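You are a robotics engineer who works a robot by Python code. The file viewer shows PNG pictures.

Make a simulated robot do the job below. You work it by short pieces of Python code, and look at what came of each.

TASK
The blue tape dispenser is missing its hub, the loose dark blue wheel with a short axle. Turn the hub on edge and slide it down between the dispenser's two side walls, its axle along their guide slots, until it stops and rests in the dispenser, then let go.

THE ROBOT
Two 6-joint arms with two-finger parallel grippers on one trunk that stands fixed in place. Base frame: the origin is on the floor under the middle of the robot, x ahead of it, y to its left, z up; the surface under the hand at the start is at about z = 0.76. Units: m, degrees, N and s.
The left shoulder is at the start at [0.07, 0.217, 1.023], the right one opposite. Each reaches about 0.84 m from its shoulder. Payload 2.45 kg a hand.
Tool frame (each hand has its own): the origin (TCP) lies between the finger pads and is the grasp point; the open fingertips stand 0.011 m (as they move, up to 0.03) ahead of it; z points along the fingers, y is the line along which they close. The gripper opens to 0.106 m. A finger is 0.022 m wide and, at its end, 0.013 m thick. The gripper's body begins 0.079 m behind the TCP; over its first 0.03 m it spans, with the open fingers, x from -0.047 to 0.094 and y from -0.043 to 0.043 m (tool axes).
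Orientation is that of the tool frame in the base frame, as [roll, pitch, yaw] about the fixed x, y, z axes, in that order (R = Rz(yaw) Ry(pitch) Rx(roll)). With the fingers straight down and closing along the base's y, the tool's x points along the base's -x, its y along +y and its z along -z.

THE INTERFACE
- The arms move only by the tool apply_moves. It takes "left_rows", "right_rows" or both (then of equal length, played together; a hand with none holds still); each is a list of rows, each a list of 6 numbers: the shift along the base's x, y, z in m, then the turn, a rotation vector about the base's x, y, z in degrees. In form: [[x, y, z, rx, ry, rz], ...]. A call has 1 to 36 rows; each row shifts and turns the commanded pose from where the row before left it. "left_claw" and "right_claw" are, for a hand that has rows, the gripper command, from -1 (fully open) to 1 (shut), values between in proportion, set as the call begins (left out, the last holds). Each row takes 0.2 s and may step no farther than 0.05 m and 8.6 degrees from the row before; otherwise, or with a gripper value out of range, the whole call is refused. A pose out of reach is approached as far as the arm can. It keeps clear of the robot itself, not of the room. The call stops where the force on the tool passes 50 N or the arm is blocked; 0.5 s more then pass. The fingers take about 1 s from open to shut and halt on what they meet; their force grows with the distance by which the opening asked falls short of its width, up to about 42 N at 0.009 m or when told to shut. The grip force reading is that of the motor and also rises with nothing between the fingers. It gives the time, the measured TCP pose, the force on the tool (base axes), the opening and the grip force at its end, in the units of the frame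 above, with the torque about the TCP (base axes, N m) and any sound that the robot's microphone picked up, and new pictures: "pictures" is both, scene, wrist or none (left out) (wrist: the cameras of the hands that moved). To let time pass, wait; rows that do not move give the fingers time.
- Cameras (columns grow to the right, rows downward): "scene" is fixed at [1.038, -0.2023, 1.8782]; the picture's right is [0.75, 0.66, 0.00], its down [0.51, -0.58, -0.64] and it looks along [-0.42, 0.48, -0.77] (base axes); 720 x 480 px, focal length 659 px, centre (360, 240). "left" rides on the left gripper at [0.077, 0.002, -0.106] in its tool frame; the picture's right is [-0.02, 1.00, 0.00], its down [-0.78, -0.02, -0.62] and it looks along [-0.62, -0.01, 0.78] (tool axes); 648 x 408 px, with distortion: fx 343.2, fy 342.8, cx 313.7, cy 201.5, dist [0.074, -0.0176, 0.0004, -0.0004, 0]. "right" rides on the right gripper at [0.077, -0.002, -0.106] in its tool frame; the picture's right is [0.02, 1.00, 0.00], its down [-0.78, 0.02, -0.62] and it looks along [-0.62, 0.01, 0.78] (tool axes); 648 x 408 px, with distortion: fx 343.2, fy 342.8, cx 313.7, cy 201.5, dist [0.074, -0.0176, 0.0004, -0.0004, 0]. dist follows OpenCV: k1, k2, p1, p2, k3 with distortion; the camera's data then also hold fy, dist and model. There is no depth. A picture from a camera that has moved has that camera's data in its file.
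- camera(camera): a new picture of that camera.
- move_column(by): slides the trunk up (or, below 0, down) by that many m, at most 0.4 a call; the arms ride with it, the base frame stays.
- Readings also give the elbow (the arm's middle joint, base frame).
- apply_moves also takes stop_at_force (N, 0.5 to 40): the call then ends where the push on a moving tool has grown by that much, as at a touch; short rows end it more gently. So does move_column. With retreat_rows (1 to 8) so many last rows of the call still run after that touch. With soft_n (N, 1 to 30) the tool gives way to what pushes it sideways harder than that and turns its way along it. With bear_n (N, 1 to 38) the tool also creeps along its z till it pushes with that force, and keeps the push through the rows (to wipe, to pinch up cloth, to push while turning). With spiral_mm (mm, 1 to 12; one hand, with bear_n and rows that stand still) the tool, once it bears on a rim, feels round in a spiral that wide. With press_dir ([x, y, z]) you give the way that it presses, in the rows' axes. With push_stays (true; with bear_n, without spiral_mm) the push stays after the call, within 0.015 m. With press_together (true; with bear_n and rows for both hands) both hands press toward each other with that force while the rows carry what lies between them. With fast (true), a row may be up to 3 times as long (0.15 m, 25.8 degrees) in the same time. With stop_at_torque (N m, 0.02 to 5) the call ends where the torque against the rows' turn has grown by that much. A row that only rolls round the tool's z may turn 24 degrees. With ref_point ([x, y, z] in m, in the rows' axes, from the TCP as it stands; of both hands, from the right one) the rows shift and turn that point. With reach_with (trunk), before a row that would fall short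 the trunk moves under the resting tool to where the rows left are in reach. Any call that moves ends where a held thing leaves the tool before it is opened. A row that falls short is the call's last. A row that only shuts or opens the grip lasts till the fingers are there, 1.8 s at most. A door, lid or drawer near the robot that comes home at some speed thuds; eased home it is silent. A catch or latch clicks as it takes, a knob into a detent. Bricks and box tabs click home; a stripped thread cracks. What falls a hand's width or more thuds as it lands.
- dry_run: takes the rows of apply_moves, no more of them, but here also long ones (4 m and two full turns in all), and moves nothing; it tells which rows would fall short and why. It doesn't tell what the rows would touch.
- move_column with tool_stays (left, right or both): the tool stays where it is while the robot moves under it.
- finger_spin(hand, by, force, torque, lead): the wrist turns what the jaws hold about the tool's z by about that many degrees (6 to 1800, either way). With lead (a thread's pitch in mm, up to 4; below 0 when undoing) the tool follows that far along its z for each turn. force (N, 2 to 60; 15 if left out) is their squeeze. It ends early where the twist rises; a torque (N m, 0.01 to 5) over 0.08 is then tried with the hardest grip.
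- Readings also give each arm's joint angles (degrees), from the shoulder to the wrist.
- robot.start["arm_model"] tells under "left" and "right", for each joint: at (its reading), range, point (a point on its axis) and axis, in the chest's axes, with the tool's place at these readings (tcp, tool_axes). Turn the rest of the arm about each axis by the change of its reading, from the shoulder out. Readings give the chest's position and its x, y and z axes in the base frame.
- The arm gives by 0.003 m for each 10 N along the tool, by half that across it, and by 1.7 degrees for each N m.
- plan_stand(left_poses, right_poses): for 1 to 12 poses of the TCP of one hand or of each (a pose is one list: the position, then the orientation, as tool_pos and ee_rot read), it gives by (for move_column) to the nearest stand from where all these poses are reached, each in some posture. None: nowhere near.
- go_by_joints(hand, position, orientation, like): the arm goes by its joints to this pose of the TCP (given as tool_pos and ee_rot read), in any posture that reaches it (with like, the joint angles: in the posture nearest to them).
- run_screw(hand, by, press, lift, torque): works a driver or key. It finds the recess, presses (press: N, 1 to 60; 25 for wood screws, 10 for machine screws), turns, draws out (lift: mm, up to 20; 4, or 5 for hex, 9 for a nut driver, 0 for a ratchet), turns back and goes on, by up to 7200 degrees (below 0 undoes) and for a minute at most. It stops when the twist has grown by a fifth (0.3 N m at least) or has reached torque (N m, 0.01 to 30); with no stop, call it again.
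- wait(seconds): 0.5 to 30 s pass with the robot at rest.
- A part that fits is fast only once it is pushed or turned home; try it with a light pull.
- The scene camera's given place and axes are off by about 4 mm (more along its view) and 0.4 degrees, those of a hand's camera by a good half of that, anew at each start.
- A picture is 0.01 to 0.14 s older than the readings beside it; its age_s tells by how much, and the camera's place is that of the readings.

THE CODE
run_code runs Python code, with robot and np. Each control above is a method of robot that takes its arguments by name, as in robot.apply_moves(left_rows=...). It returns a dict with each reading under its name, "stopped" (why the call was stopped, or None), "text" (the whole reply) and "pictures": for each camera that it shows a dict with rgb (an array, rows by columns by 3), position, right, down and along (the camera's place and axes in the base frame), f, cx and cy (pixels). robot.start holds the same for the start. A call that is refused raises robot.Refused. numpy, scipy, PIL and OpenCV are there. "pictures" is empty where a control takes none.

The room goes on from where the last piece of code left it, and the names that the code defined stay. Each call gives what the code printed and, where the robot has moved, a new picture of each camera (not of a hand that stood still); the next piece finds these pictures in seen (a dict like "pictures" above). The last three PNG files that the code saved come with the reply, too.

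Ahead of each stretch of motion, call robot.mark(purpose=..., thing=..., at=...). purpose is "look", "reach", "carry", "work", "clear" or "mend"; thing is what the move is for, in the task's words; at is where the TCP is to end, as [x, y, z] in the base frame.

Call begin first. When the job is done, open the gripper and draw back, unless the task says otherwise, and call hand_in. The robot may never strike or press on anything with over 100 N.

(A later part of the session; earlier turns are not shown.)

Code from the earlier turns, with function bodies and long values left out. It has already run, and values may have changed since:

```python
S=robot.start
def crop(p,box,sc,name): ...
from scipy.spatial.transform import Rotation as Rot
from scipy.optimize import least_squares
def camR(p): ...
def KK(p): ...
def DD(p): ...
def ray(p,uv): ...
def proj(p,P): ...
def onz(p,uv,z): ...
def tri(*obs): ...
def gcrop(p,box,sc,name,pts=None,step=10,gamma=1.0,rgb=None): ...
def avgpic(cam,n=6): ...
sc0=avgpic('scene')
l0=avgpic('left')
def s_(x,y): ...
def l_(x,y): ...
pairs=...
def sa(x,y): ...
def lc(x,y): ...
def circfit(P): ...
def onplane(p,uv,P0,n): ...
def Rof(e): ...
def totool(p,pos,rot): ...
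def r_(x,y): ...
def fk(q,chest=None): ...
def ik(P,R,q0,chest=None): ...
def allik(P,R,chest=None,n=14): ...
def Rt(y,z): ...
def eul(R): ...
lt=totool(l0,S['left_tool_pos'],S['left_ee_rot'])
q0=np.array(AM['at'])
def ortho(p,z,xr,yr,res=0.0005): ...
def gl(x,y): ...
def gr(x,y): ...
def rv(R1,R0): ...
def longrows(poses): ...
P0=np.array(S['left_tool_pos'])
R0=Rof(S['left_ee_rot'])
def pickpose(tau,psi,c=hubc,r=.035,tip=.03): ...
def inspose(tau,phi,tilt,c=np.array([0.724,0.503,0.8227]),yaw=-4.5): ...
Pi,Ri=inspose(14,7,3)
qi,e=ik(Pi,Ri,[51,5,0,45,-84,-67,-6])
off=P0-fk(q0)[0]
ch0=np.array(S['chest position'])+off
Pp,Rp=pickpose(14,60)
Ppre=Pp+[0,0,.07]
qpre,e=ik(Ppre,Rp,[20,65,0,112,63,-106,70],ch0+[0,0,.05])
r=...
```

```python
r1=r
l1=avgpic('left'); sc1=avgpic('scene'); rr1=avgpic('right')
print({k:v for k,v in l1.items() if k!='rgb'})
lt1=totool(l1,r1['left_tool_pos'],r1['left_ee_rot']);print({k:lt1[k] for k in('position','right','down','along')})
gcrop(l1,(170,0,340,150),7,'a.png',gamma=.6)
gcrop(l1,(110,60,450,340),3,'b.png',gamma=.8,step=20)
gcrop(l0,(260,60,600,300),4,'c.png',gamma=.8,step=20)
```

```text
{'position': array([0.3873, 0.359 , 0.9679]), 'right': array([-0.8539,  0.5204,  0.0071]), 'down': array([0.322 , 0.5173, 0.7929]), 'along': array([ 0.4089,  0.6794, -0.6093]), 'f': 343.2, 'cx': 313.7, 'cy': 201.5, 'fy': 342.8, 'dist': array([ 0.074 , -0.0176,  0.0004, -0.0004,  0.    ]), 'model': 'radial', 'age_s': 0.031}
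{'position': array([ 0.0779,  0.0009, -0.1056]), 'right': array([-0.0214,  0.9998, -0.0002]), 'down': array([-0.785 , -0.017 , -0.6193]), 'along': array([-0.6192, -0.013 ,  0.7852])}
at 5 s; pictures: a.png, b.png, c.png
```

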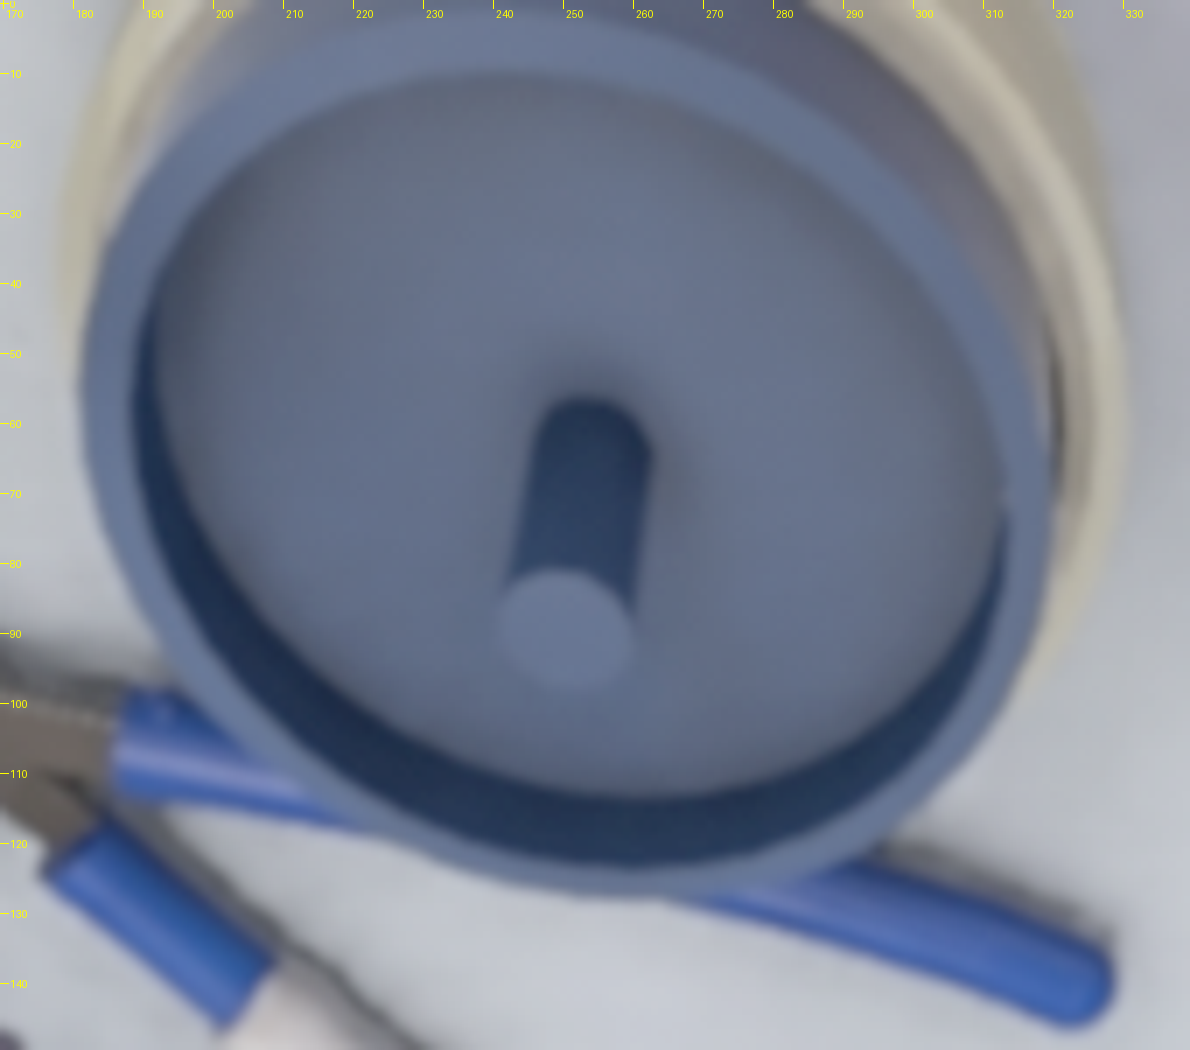

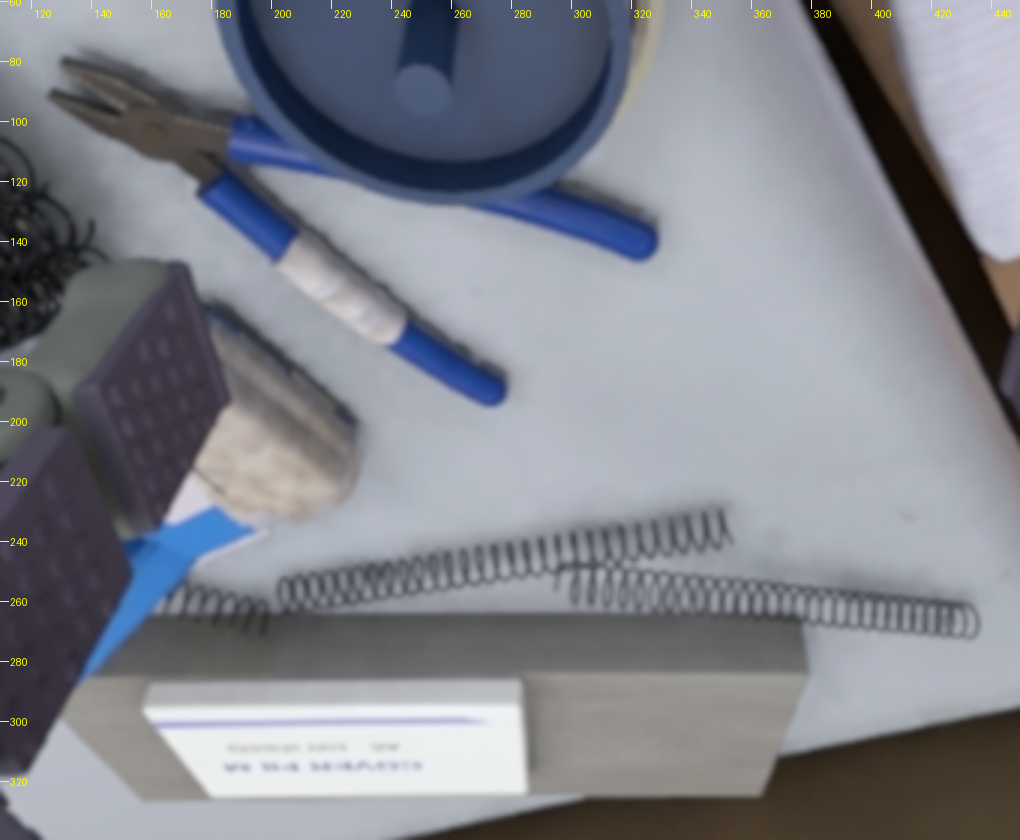

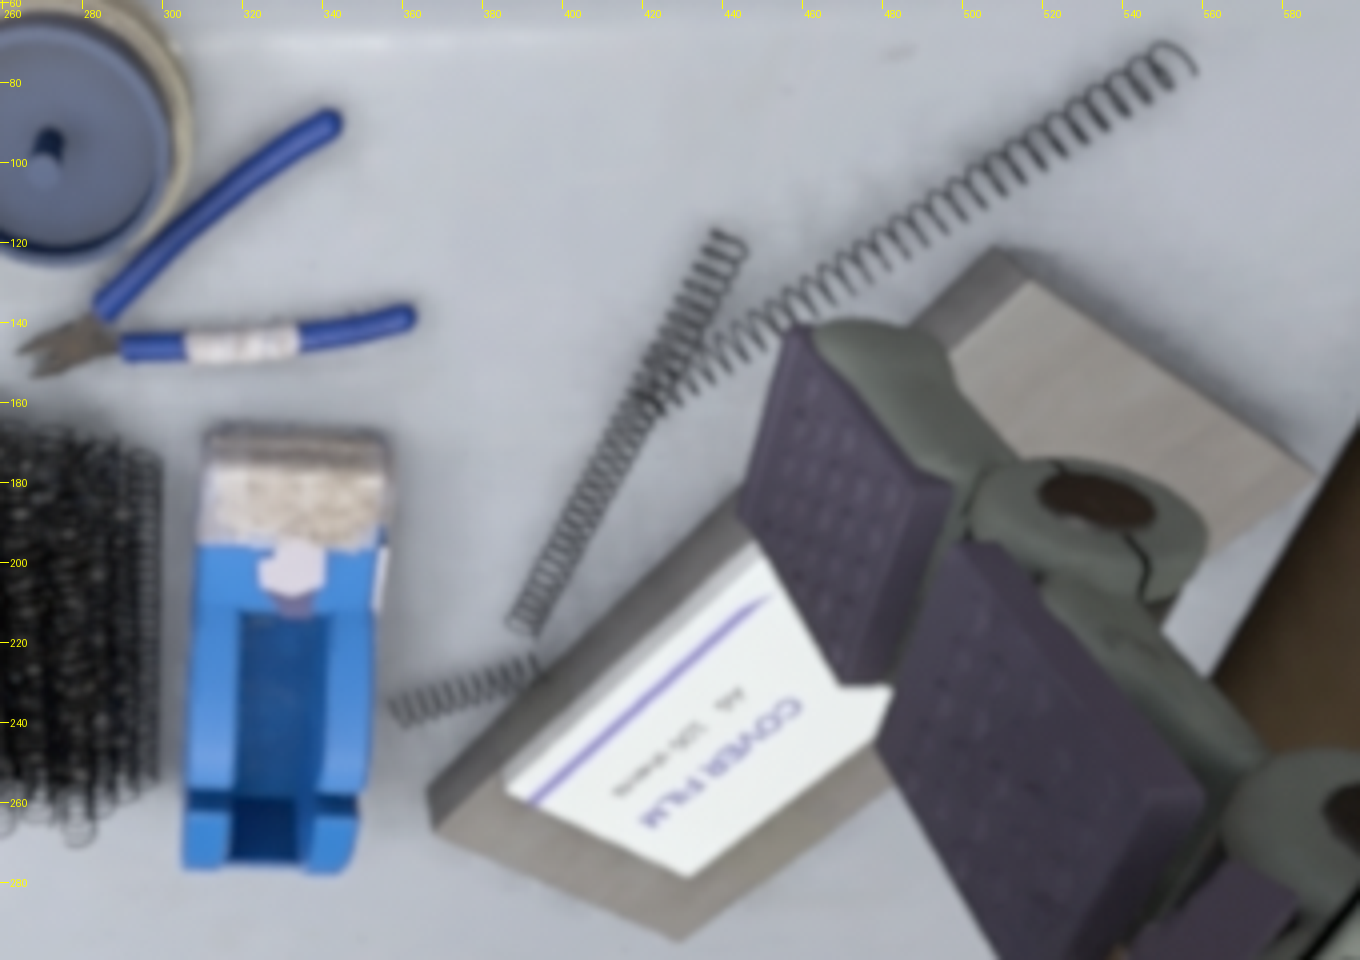

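```python
gcrop(sc1,(455,170,605,320),7,'a.png',gamma=.8)
gcrop(sc1,(372,235,432,305),12,'b.png',gamma=.7)
gcrop(sc1,(300,160,390,265),9,'c.png',gamma=.7)
```

```text
at 5 s; pictures: a.png, b.png, c.png
```

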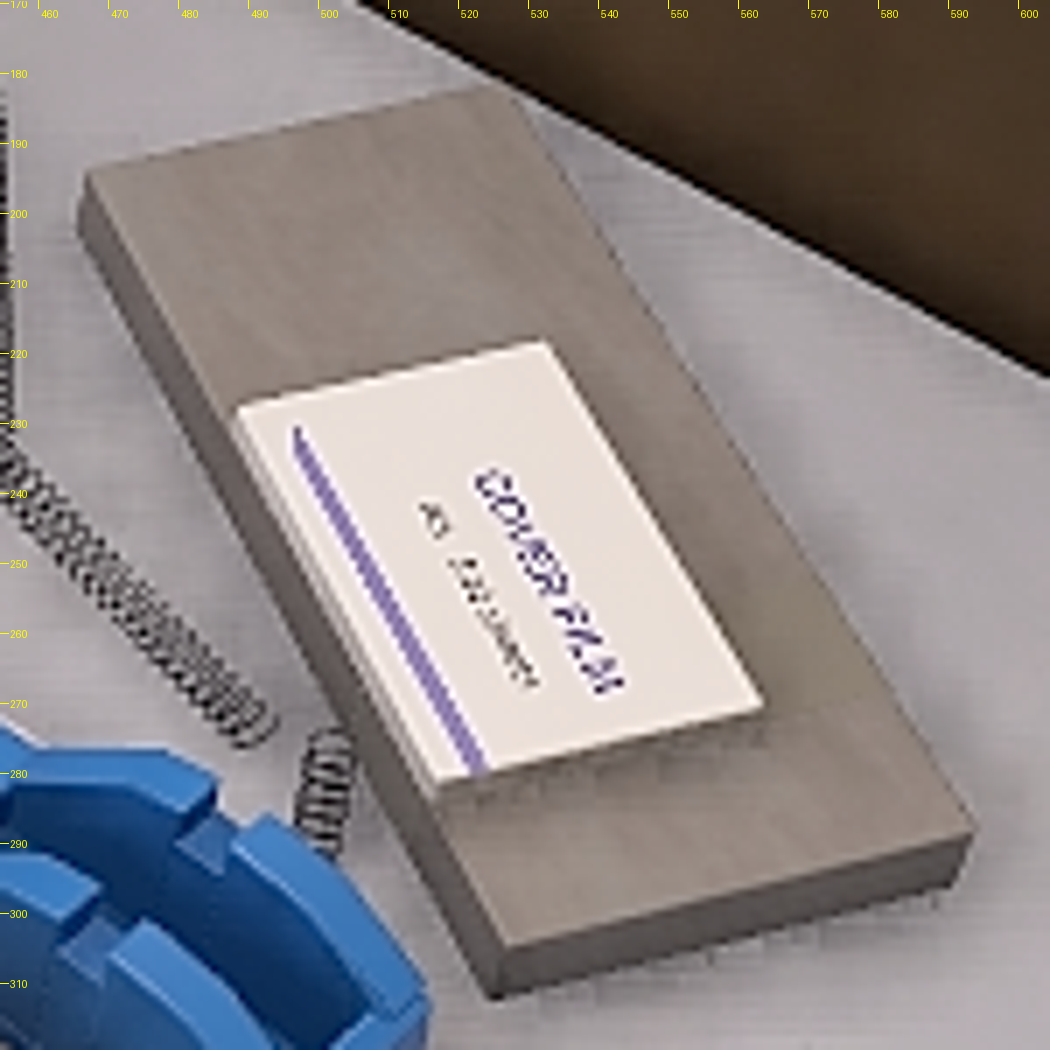

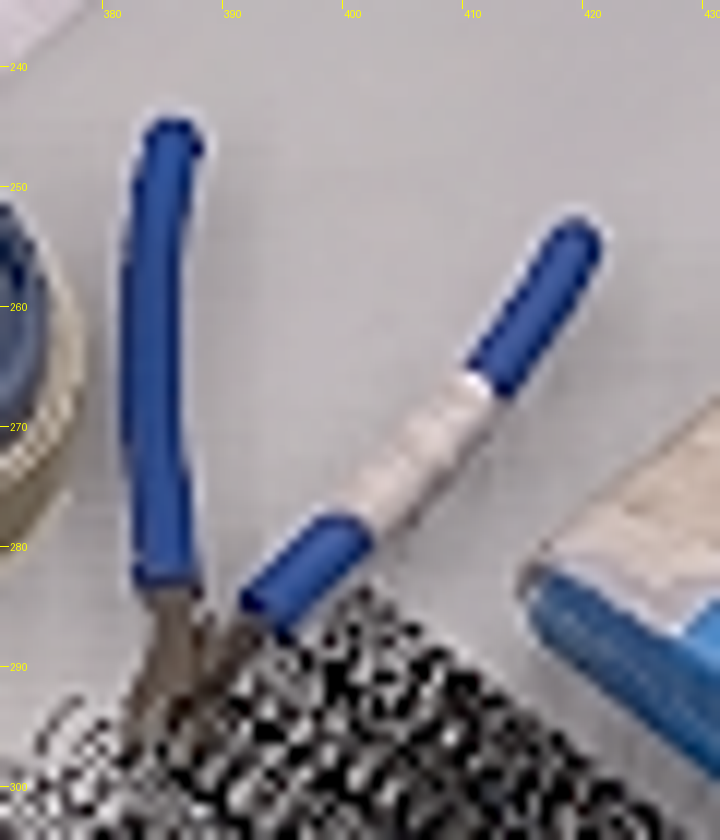

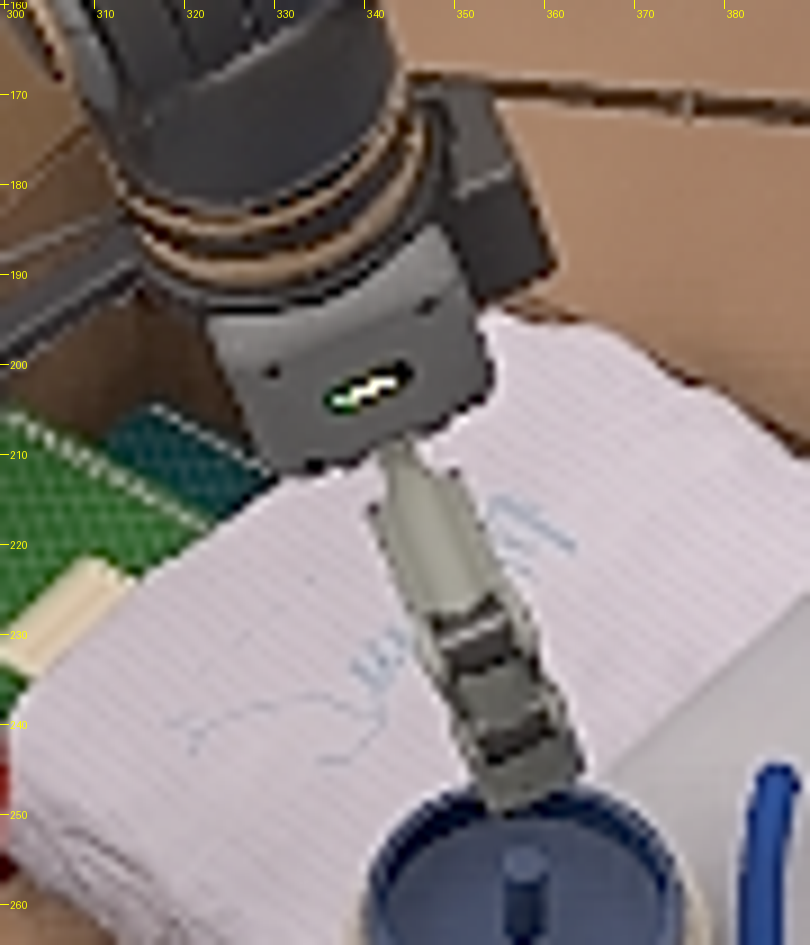

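```python
def C(o,sc): return lambda x,y:(o[0]+x/sc-.5,o[1]+y/sc-.5)
sA=C((455,170),7);sB=C((372,235),12);sC=C((300,160),9);l1a=C((170,0),7);l1b=C((110,60),3);l0c=C((260,60),4);fR=C((420,125),5);fL=C((60,125),5)
views={'s':sc0,'l0':l0,'l1':l1}
W={'axle':{'s':(357.9,255.4),'l0':(270.2,102.3),'l1':l1a(566,630)},
'h1':{'s':sB(172,148),'l0':l0c(327,124),'l1':l1a(1070,984)},
'h2':{'s':sB(574,246),'l0':l0c(402,317),'l1':l1b(490,389)},
'bx1':{'s':sA(87,174),'l0':l0c(1030,280),'l1':l1b(809,673)},
'bx1b':{'s':sA(77,235),'l0':l0c(995,246),'l1':l1b(801,615)},
'bx2':{'s':sA(507,82),'l0':l0c(1320,476),'l1':l1b(762,796)},
'bx3':{'s':sA(976,831),'l0':l0c(679,942),'l1':l1b(143,801)},
'bx4':{'s':sA(508,949),'l0':l0c(433,829)},
'bx4b':{'s':sA(492,1001),'l0':l0c(427,790)},
'w1':{'s':sA(236,409),'l1':l1b(525,704)},
'w2':{'s':sA(544,340),'l1':l1b(529,794)},
'w3':{'s':sA(764,705),'l0':l0c(689,878),'l1':l1b(211,798)},
'w4':{'s':sA(439,783),'l0':l0c(505,789),'l1':l1b(143,709)},
}
for k,(a,b) in pairs.items(): W[k]={'s':s_(*a),'l0':l_(*b)}
toolposes={'l0':(P0,R0),'l1':(np.array(r1['left_tool_pos']),Rof(r1['left_ee_rot']))}
RP=(np.array(S['right_tool_pos']),Rof(S['right_ee_rot']))
padobs=[(fR(185,85),fL(560,112)),(fR(122,318),fL(640,345)),(fR(250,530),fL(515,565)),(fR(342,282),fL(412,318)),(fR(293,605),fL(472,637)),(fR(482,937),fL(297,965)),(fR(632,672),fL(133,715))]
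hubobs=[('l1','o',[l1a(*q) for q in [(80,400),(105,555),(175,688),(300,798),(450,868),(620,898),(760,887),(880,845),(985,740),(1052,520),(1020,345),(900,175),(750,70),(500,12),(300,55),(150,180)]]),
('l1','i',[l1a(*q) for q in [(133,400),(160,560),(240,700),(370,803),(500,850),(630,868),(780,847),(900,780),(980,675),(1008,540),(975,360),(850,190),(700,103),(500,70),(300,125),(170,265)]]),
('l1','w',[l1a(*q) for q in [(155,400),(200,535),(300,665),(450,762),(650,798),(800,770),(920,690),(985,585)]]),
('l1','at',[l1a(*q) for q in [(555,568),(497,620),(575,691),(634,640),(612,590),(515,582)]]),
('l1','ab',[l1a(*q) for q in [(585,396),(545,415),(630,412),(651,450)]]),
('l0','o',[lc(*q) for q in [(430,232),(122,540),(490,900),(795,600),(220,315),(680,335),(220,785),(710,815)]]),
('s','o',[sa(*q) for q in [(455,182),(173,410),(735,405),(455,625)]])]
def corr(p,x):
    R=camR(p);q=dict(p);q['position']=p['position']+R@x[:3]*1e-3
    R2=R@Rot.from_rotvec(x[3:6],degrees=True).as_matrix();q['right'],q['down'],q['along']=R2.T;return q
ltm=dict(lt)
for k in('position','right','down','along'): ltm[k]=(lt[k]+lt1[k])/2
ltm['position']=np.array([0.0772,0.0015,-0.106])
names=list(W)
def unpack(x):
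    cams={'s':corr(sc0,x[0:6]),'l0':corr(l0,x[6:12]+x[12:18]),'l1':corr(l1,x[6:12]+x[18:24]),'lt':corr(ltm,x[6:12])}
    return cams,x[24:32],x[32:37],x[37:].reshape(-1,3)
def padtri(c,a,b):
    m=dict(c); d1=ray(c,a);d2=ray(c,b)*[1,-1,1];o1=c['position'];o2=o1*[1,-1,1]
    A=o1+d1*(0.0531-o1[1])/d1[1];B=o2+d2*(0.0531-o2[1])/d2[1];return A,B
def res(x):
    cams,h,g,X=unpack(x);o=[x[0:6]/[3,3,5,.3,.3,.3],x[6:12]/[1.7,1.7,2.5,.2,.2,.2],x[12:18]/[.4,.4,.4,.07,.07,.07],x[18:24]/[.4,.4,.4,.07,.07,.07]]
    for v in views:
        ii=[i for i,n in enumerate(names) if v in W[n]]
        o.append(((proj(cams[v],X[ii])-np.array([W[names[i]][v] for i in ii]))/.4).ravel())
    for v,k,pts in hubobs:
        z,rr={'o':(h[2],h[3]),'i':(h[2],h[4]),'w':(h[5],h[4]),'at':(h[6],h[7]),'ab':(h[5],h[7])}[k]
        o.append([(np.linalg.norm(onz(cams[v],q,z)[:2]-h[:2])-rr)/{'l1':.0003,'l0':.0006,'s':.001}[v] for q in pts])
    PP=[padtri(cams['lt'],a,b) for a,b in padobs]
    for A,B in PP: o.append((A-B)[[0,2]]/.001)
    M=[(A+B)/2 for A,B in PP]
    o.append([(M[0][0]+M[1][0])/2/.0015,(M[0][2]/2+M[1][2]/2-.011)/.0015])
    # body marks: screws (+-g0,g1,g2), led centre (0,g3,g4)
    T=np.array([[g[0],g[1],g[2]],[-g[0],g[1],g[2]],[0,g[3],g[4]]])
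    for (P,R),ob in ((toolposes['l0'],[gl(260,365),gl(382,432),gl(323,456)]),(toolposes['l1'],[sC(272,372),sC(430,305),sC(367,389)])):
        o.append(((proj(cams['s'],P+T@R.T)-np.array(ob))/.6).ravel())
    o.append(((proj(cams['s'],RP[0]+T[[0,2]]@RP[1].T)-np.array([gr(150,265),gr(233,383)]))/.7).ravel())
    o.append([(g[1]+.042)/.001,(g[3]+.0425)/.001])
    return np.concatenate([np.ravel(a) for a in o])
X0=np.array([tri(*[(views[v],uv) for v,uv in W[n].items()])[0] for n in names])
x0=np.r_[np.zeros(24),[.473,.435,.792,.0375,.034,.782,.805,.0047],[.0185,-.042,-.122,-.043,-.109],X0.ravel()]
sol=least_squares(res,x0,x_scale=np.r_[np.ones(24),np.full(len(x0)-24,1e-3)],loss='soft_l1',f_scale=2,max_nfev=25)
cams,h,g,X=unpack(sol.x);xb=sol.x.copy()
print(np.sqrt(np.mean(sol.fun**2)),sol.x[:24].reshape(4,6));print('hub',h,'g',g)
cov=np.linalg.inv(sol.jac.T@sol.jac);print('sd',np.sqrt(np.diag(cov))[:32])
for n,p,p0 in zip(names,X,X0): print(n,p,p0)
for a,b in padobs: print(padtri(cams['lt'],a,b))
```

```text
0.6865130880845622 [[-2.3656  0.397   1.4134  0.2497  0.0594  0.0274]
 [-0.5896  1.538   2.2715  0.0531  0.2171  0.2361]
 [-0.0389  0.0056 -0.157  -0.0118  0.0355 -0.0205]
 [-0.0116  0.0857  0.1494  0.0179 -0.0061  0.0443]]
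hub [0.4716 0.4369 0.7979 0.0368 0.0333 0.7881 0.8108 0.0051] g [ 0.0173 -0.0408 -0.126  -0.0419 -0.1115]
sd [2.0378 2.1255 2.3452 0.0946 0.1025 0.1062 0.3152 1.0051 1.0681 0.1153 0.1222 0.1011 0.3747 0.3732 0.3863 0.0604 0.0611 0.0613 0.3764 0.3784 0.3791
 0.0625 0.0604 0.0651 0.0006 0.0006 0.0015 0.0002 0.0002 0.0015 0.0015 0.0001]
axle [0.4714 0.4366 0.8112] [0.4729 0.4354 0.8061]
h1 [0.4769 0.5232 0.7652] [0.4781 0.5228 0.7593]
h2 [0.5465 0.5518 0.7646] [0.5482 0.5515 0.7604]
bx1 [0.5281 0.7509 0.7868] [0.5291 0.7516 0.7824]
bx1b [0.5285 0.7516 0.7598] [0.5297 0.7519 0.7548]
bx2 [0.6084 0.876  0.7882] [0.61   0.8774 0.7839]
bx3 [0.8762 0.7025 0.7876] [0.8791 0.7019 0.7856]
bx4 [0.7954 0.579  0.7852] [0.799  0.5782 0.7805]
bx4b [0.7963 0.579  0.7604] [0.7999 0.5781 0.7553]
w1 [0.6272 0.6872 0.8   ] [0.6297 0.6865 0.7974]
w2 [0.6846 0.7724 0.8021] [0.687  0.7716 0.8001]
w3 [0.8097 0.6909 0.8021] [0.8124 0.6904 0.8   ]
w4 [0.7527 0.6046 0.8007] [0.7557 0.6039 0.7983]
nfo [0.7102 0.4702 0.8367] [0.7136 0.4686 0.8325]
nfi [0.7118 0.488  0.8364] [0.7151 0.4865 0.8321]
nro [0.7257 0.4699 0.8346] [0.7292 0.4684 0.8307]
nri [0.7266 0.4874 0.8345] [0.73   0.4859 0.8303]
ffi [0.7138 0.5216 0.8369] [0.7171 0.5205 0.8324]
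ffo [0.7147 0.5388 0.8367] [0.718  0.5379 0.832 ]
fri [0.7298 0.522  0.8349] [0.7332 0.521  0.8306]
fro [0.7313 0.5392 0.8342] [0.7346 0.5383 0.8297]
(array([0.0111, 0.0531, 0.0101]), array([0.0116, 0.0531, 0.0098]))
(array([-0.0103,  0.0531,  0.0102]), array([-0.0108,  0.0531,  0.0107]))
(array([-0.0085,  0.0531, -0.0173]), array([-0.0088,  0.0531, -0.0176]))
(array([ 0.0126,  0.0531, -0.0177]), array([ 0.0125,  0.0531, -0.0177]))
(array([-0.0082,  0.0531, -0.0247]), array([-0.0081,  0.0531, -0.025 ]))
(array([-0.0076,  0.0531, -0.0498]), array([-0.0075,  0.0531, -0.0496]))
(array([ 0.0129,  0.0531, -0.0497]), array([ 0.013 ,  0.0531, -0.0498]))
at 5 s; pictures: none, as the robot has not moved
```

```python
cmdP,cmdR=Ppre.copy(),Rp.copy()
def ease(n): 
    u=np.linspace(0,1,n+1); return 0.5*u+0.5*(3*u**2-2*u**3)
def mkrows(P,R,n,eased=True,P_from=None,R_from=None):
    Pf=cmdP if P_from is None else P_from; Rf=cmdR if R_from is None else R_from
    s=ease(n) if eased else np.linspace(0,1,n+1); d=np.r_[P-Pf,rv(R,Rf)]
    return [[float(v) for v in d*k] for k in np.diff(s)]
def show(r):
    print(r['stopped'],{k:r[k] for k in r if k.startswith('left_') or k in('clock','chest position')})
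    for ln in r['text'].split('\n'):
        if not ln.startswith(('left_','right_','chest','trunk','clock')): print(ln)
lean=np.array([np.cos(np.radians(60)),np.sin(np.radians(60)),0])
Pg,Rg=pickpose(14,60,c=np.array([h[0],h[1],h[2]-.0062])+.001*lean,r=.034)
robot.mark(purpose="reach",thing="hub",at=[float(v) for v in Pg])
tgt=Pg+[0,0,.022]
r2=robot.apply_moves(left_rows=mkrows(tgt,Rg,6),left_claw=0.70);cmdP,cmdR=tgt,Rg;show(r2);print(tgt)
l2=avgpic('left');sc2=avgpic('scene')
gcrop(l2,(130,0,400,220),5,'a.png',gamma=.6)
gcrop(sc2,(310,200,390,295),10,'b.png',gamma=.7)
```

```text
None {'clock': 6.3, 'left_tool_pos': [0.4396, 0.4474, 0.8417], 'left_ee_rot': [-179.9, 13.7, -120.1], 'left_force': [0.4, 0.2, 0.2], 'left_wrist_torque': [-0.01, 0.02, 0.05], 'left_opening': 0.0157, 'left_finger_force': 0.0, 'left_joint angles': [6.0, 74.2, 0.0, 114.3, 64.0, -99.9, 81.1], 'left_elbow': [0.1092, 0.5052, 0.9954], 'chest position': [0.0041, 0.0019, 1.0722]}
left joints allow a turn about the tool's z of: [250.0, -90.0]
[0.4391 0.4484 0.8429]
at 6 s; pictures: scene, left, a.png, b.png
```

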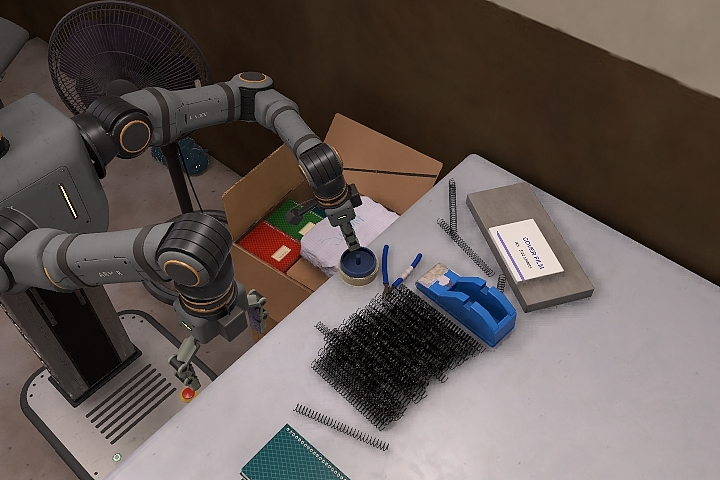

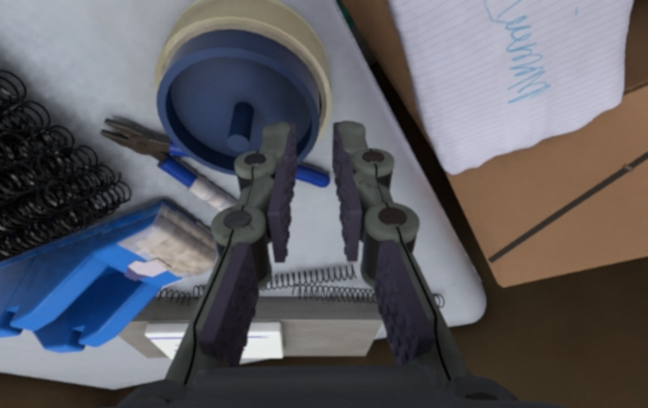

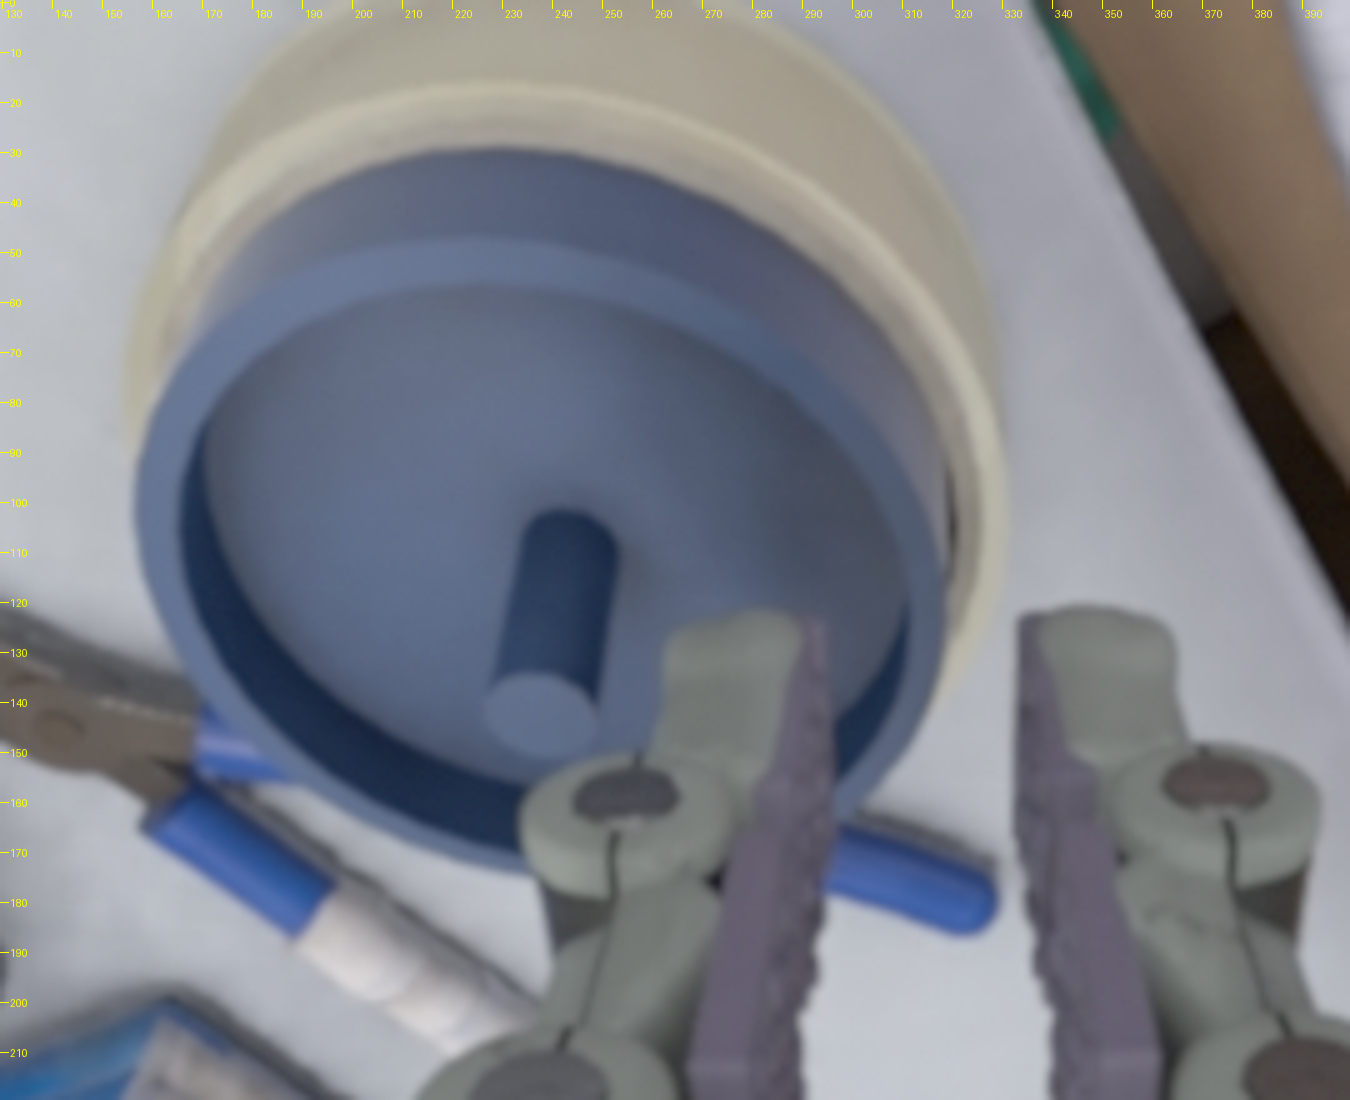

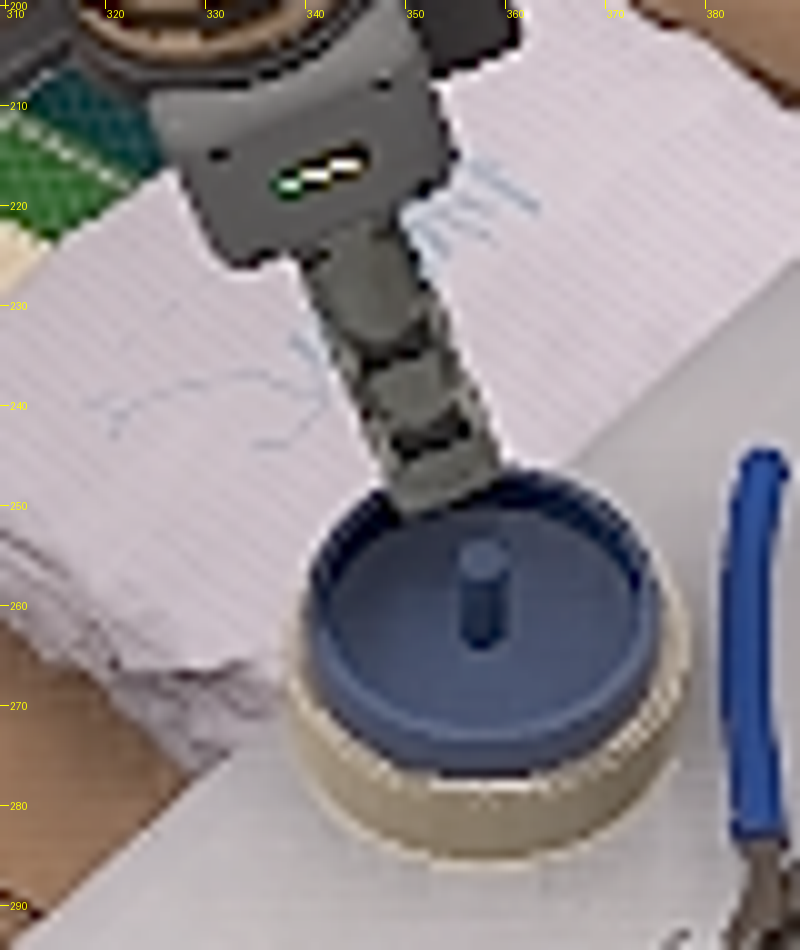

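```python
l2a=C((130,0),5)
c2=corr(l2,xb[6:12]); P2=np.array(r2['left_tool_pos']);R2=Rof(r2['left_ee_rot'])
print({k:totool(l2,P2,r2['left_ee_rot'])[k] for k in('position','right','down','along')})
def circ(c,n,r,N=48):
    n=np.array(n,float);n/=np.linalg.norm(n);a=np.cross(n,[.3,.5,.81]);a/=np.linalg.norm(a);b=np.cross(n,a)
    t=np.linspace(0,2*np.pi,N,endpoint=False);return np.array(c)+r*(np.outer(np.cos(t),a)+np.outer(np.sin(t),b))
Z=[0,0,1]
M=np.vstack([circ([h[0],h[1],h[2]],Z,h[3]),circ([h[0],h[1],h[2]],Z,h[4]),circ([h[0],h[1],h[6]],Z,h[7],12),circ([h[0],h[1],h[5]],Z,h[7],12)])
tips=np.array([[sx*.011,sy*.00785,.03] for sx in(1,-1) for sy in (1,-1)])
gcrop(l2,(130,0,400,220),5,'a.png',gamma=.6,pts=np.vstack([proj(c2,M),proj(cams['lt'],tips)]))
print('tip',[onplane(cams['lt'],l2a(*q),[.011,0,0],[1,0,0]) for q in [(828,618),(1018,614),(665,660),(1177,655),(520,815),(1322,800),(626,796),(1216,785)]])
print('axle',tri((c2,l2a(541,715)),(cams['l1'],W['axle']['l1']),(cams['l0'],W['axle']['l0']),(cams['s'],W['axle']['s'])),onz(c2,l2a(541,715),h[6]))
oo=[l2a(*q) for q in [(135,500),(170,370),(300,270),(470,237),(650,270),(830,385),(948,600),(905,755),(840,820),(500,870),(300,785),(185,670)]]
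for z in (.796,.798,.8): print(z,circfit(np.array([onz(c2,q,z) for q in oo])))
gcrop(l2,(0,190,220,365),6,'b.png',gamma=.7,pts=proj(c2,X[-8:]))
gcrop(l2,(0,60,150,270),5,'c.png',gamma=.5)
```

```text
{'position': array([ 0.0773,  0.0028, -0.107 ]), 'right': array([-0.0209,  0.9998, -0.0015]), 'down': array([-0.782 , -0.0173, -0.623 ]), 'along': array([-0.6229, -0.0118,  0.7822])}
tip [array([ 0.011 , -0.0078,  0.0297]), array([0.011 , 0.0082, 0.0296]), array([ 0.011 , -0.0207,  0.0225]), array([0.011 , 0.0206, 0.0214]), array([ 0.011 , -0.0283, -0.001 ]), array([ 0.011 ,  0.028 , -0.0013]), array([ 0.011 , -0.0212,  0.0013]), array([0.011 , 0.021 , 0.0011])]
axle (array([0.4713, 0.4368, 0.8115]), [array([-0.9, -0.6]), array([0.3, 0.6]), array([ 0. , -0.2]), array([ 0. , -0.1])]) [0.4717 0.4377 0.8108]
0.796 (array([0.473 , 0.4389, 0.0373]), np.float64(0.00022427202677929617))
0.798 (array([0.4717, 0.4378, 0.0368]), np.float64(0.0002208512094139284))
0.8 (array([0.4704, 0.4366, 0.0362]), np.float64(0.00021743039204854945))
at 6 s; pictures: a.png, b.png, c.png
```

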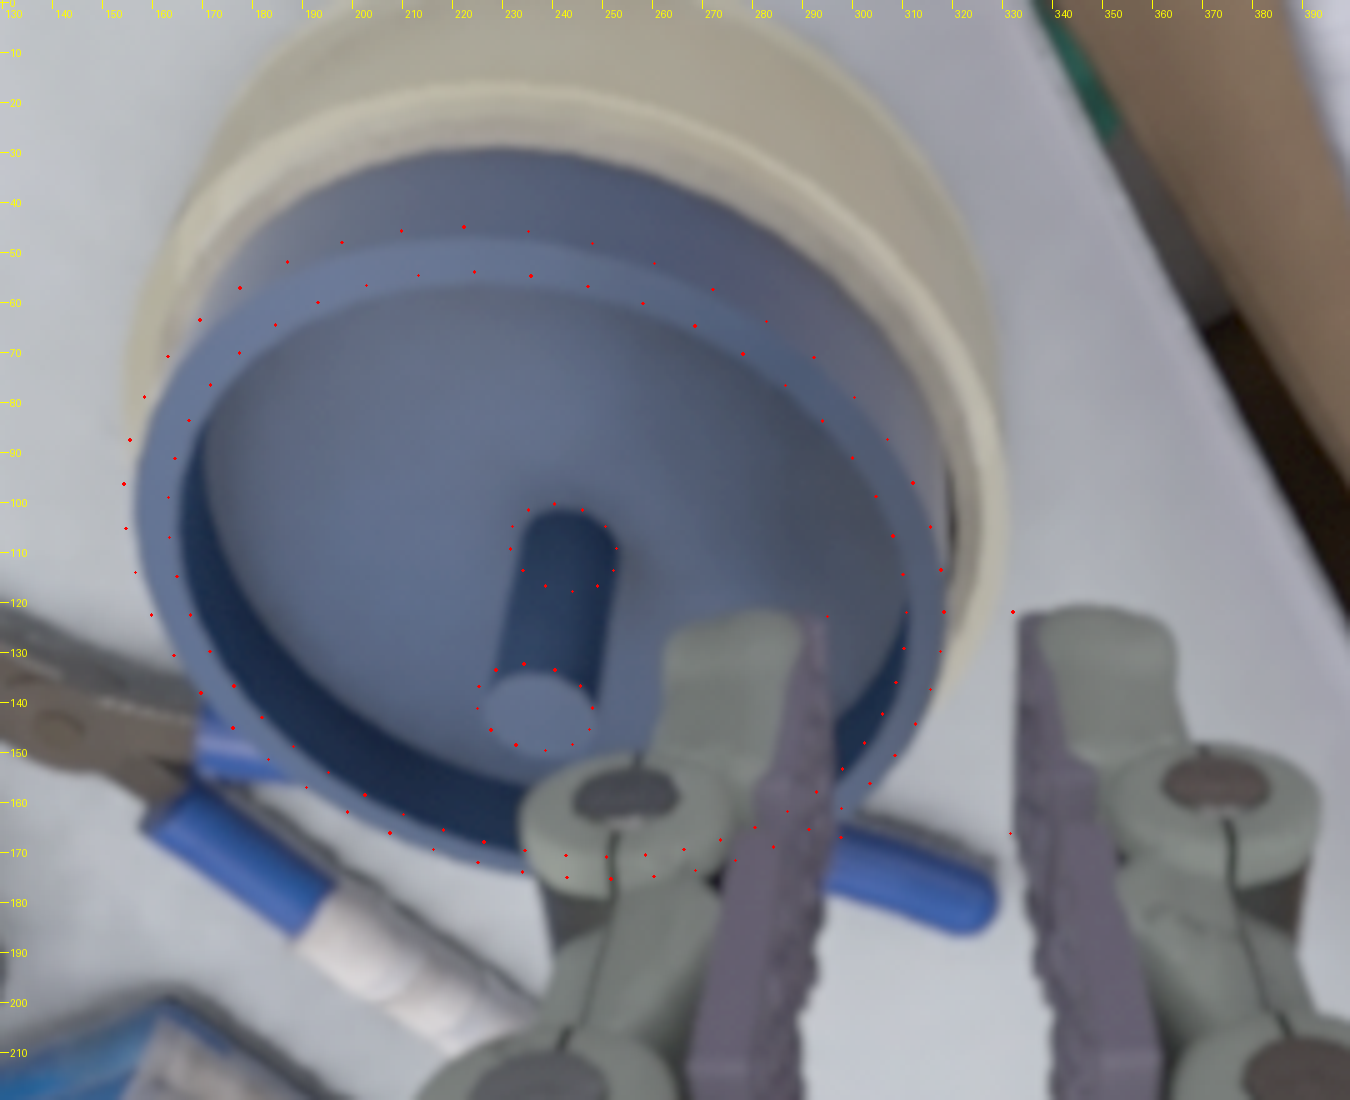

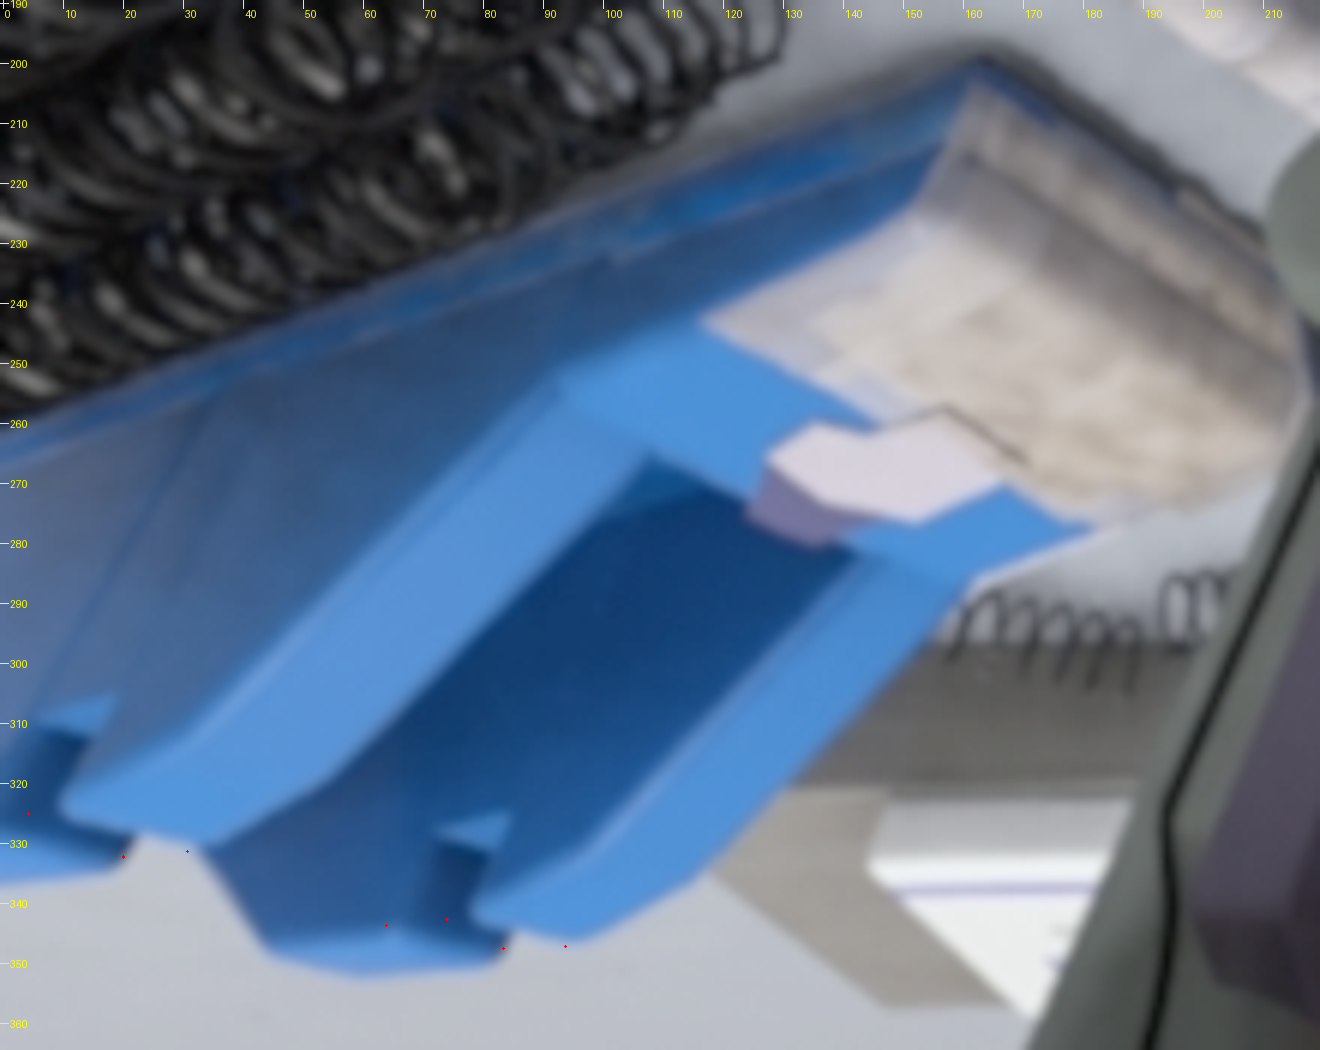

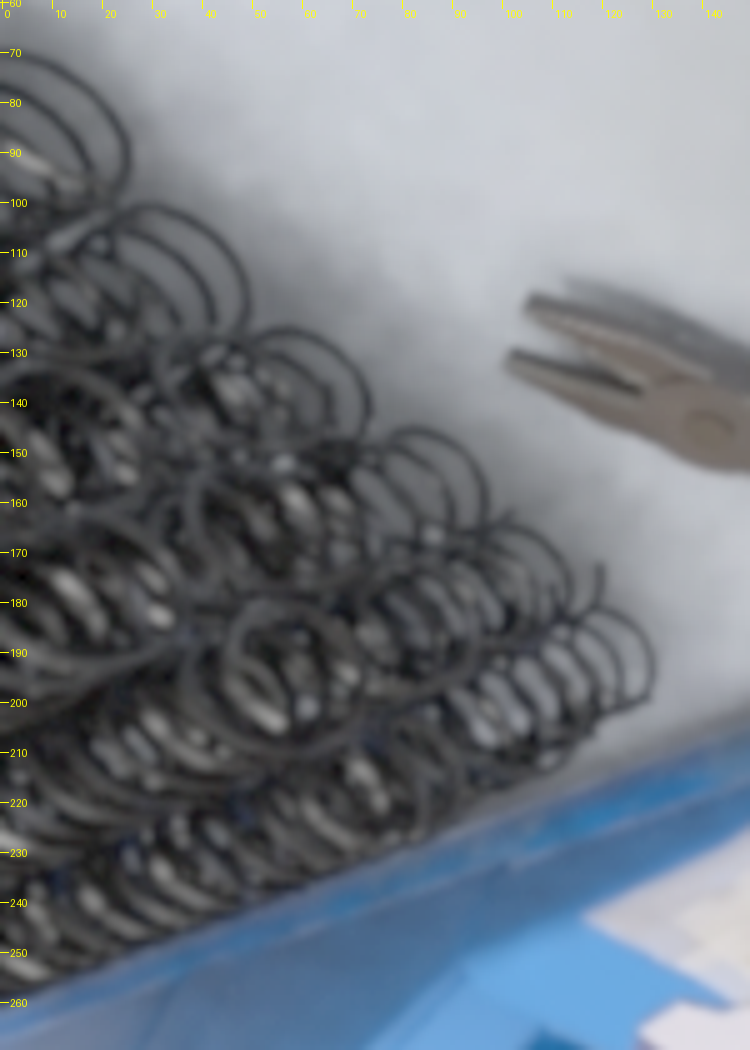

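```python
Pg,Rg=pickpose(14,60,c=np.array([.4716,.4372,h[2]-.0062])+.001*lean,r=.034)
robot.mark(purpose="reach",thing="hub",at=[float(v) for v in Pg])
r3=robot.apply_moves(left_rows=mkrows(Pg,Rg,5),stop_at_force=4);show(r3);print(Pg)
if r3['stopped'] is None:
    cmdP,cmdR=Pg,Rg
    l3a=robot.camera(camera='left')['pictures']['left']
    r3=robot.apply_moves(left_rows=[[0]*6]*2,left_claw=1);show(r3)
l3=avgpic('left');sc3=avgpic('scene')
c3=corr(l3,xb[6:12])
gcrop(l3,(120,0,390,220),5,'a.png',gamma=.6,pts=proj(c3,M))
gcrop(sc3,(310,200,390,295),10,'b.png',gamma=.7)
```

```text
None {'clock': 7.7, 'left_tool_pos': [0.4396, 0.4491, 0.8217], 'left_ee_rot': [-179.9, 13.7, -120.1], 'left_force': [0.2, 0.1, 0.3], 'left_wrist_torque': [-0.01, -0.02, 0.01], 'left_opening': 0.0157, 'left_finger_force': 0.0, 'left_joint angles': [3.9, 71.7, 0.0, 113.7, 60.8, -98.6, 80.4], 'left_elbow': [0.1065, 0.4987, 0.9803], 'chest position': [0.0041, 0.0019, 1.0722]}
left joints allow a turn about the tool's z of: [250.0, -90.0]
[0.439  0.4488 0.8209]
None {'clock': 8.9, 'left_tool_pos': [0.4387, 0.4485, 0.8209], 'left_ee_rot': [-179.9, 13.9, -120.1], 'left_force': [0.4, 0.1, -0.6], 'left_mean force': [0.01, -0.07, -0.07], 'left_wrist_torque': [0.01, -0.01, 0.02], 'left_opening': 0.0045, 'left_finger_force': 40.1, 'left_joint angles': [3.4, 72.3, 0.0, 113.8, 60.9, -98.0, 80.7], 'left_elbow': [0.1025, 0.4994, 0.9857], 'chest position': [0.0041, 0.0019, 1.0722]}
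left joints allow a turn about the tool's z of: [250.0, -90.0]
at 9 s; pictures: scene, left, a.png, b.png
```

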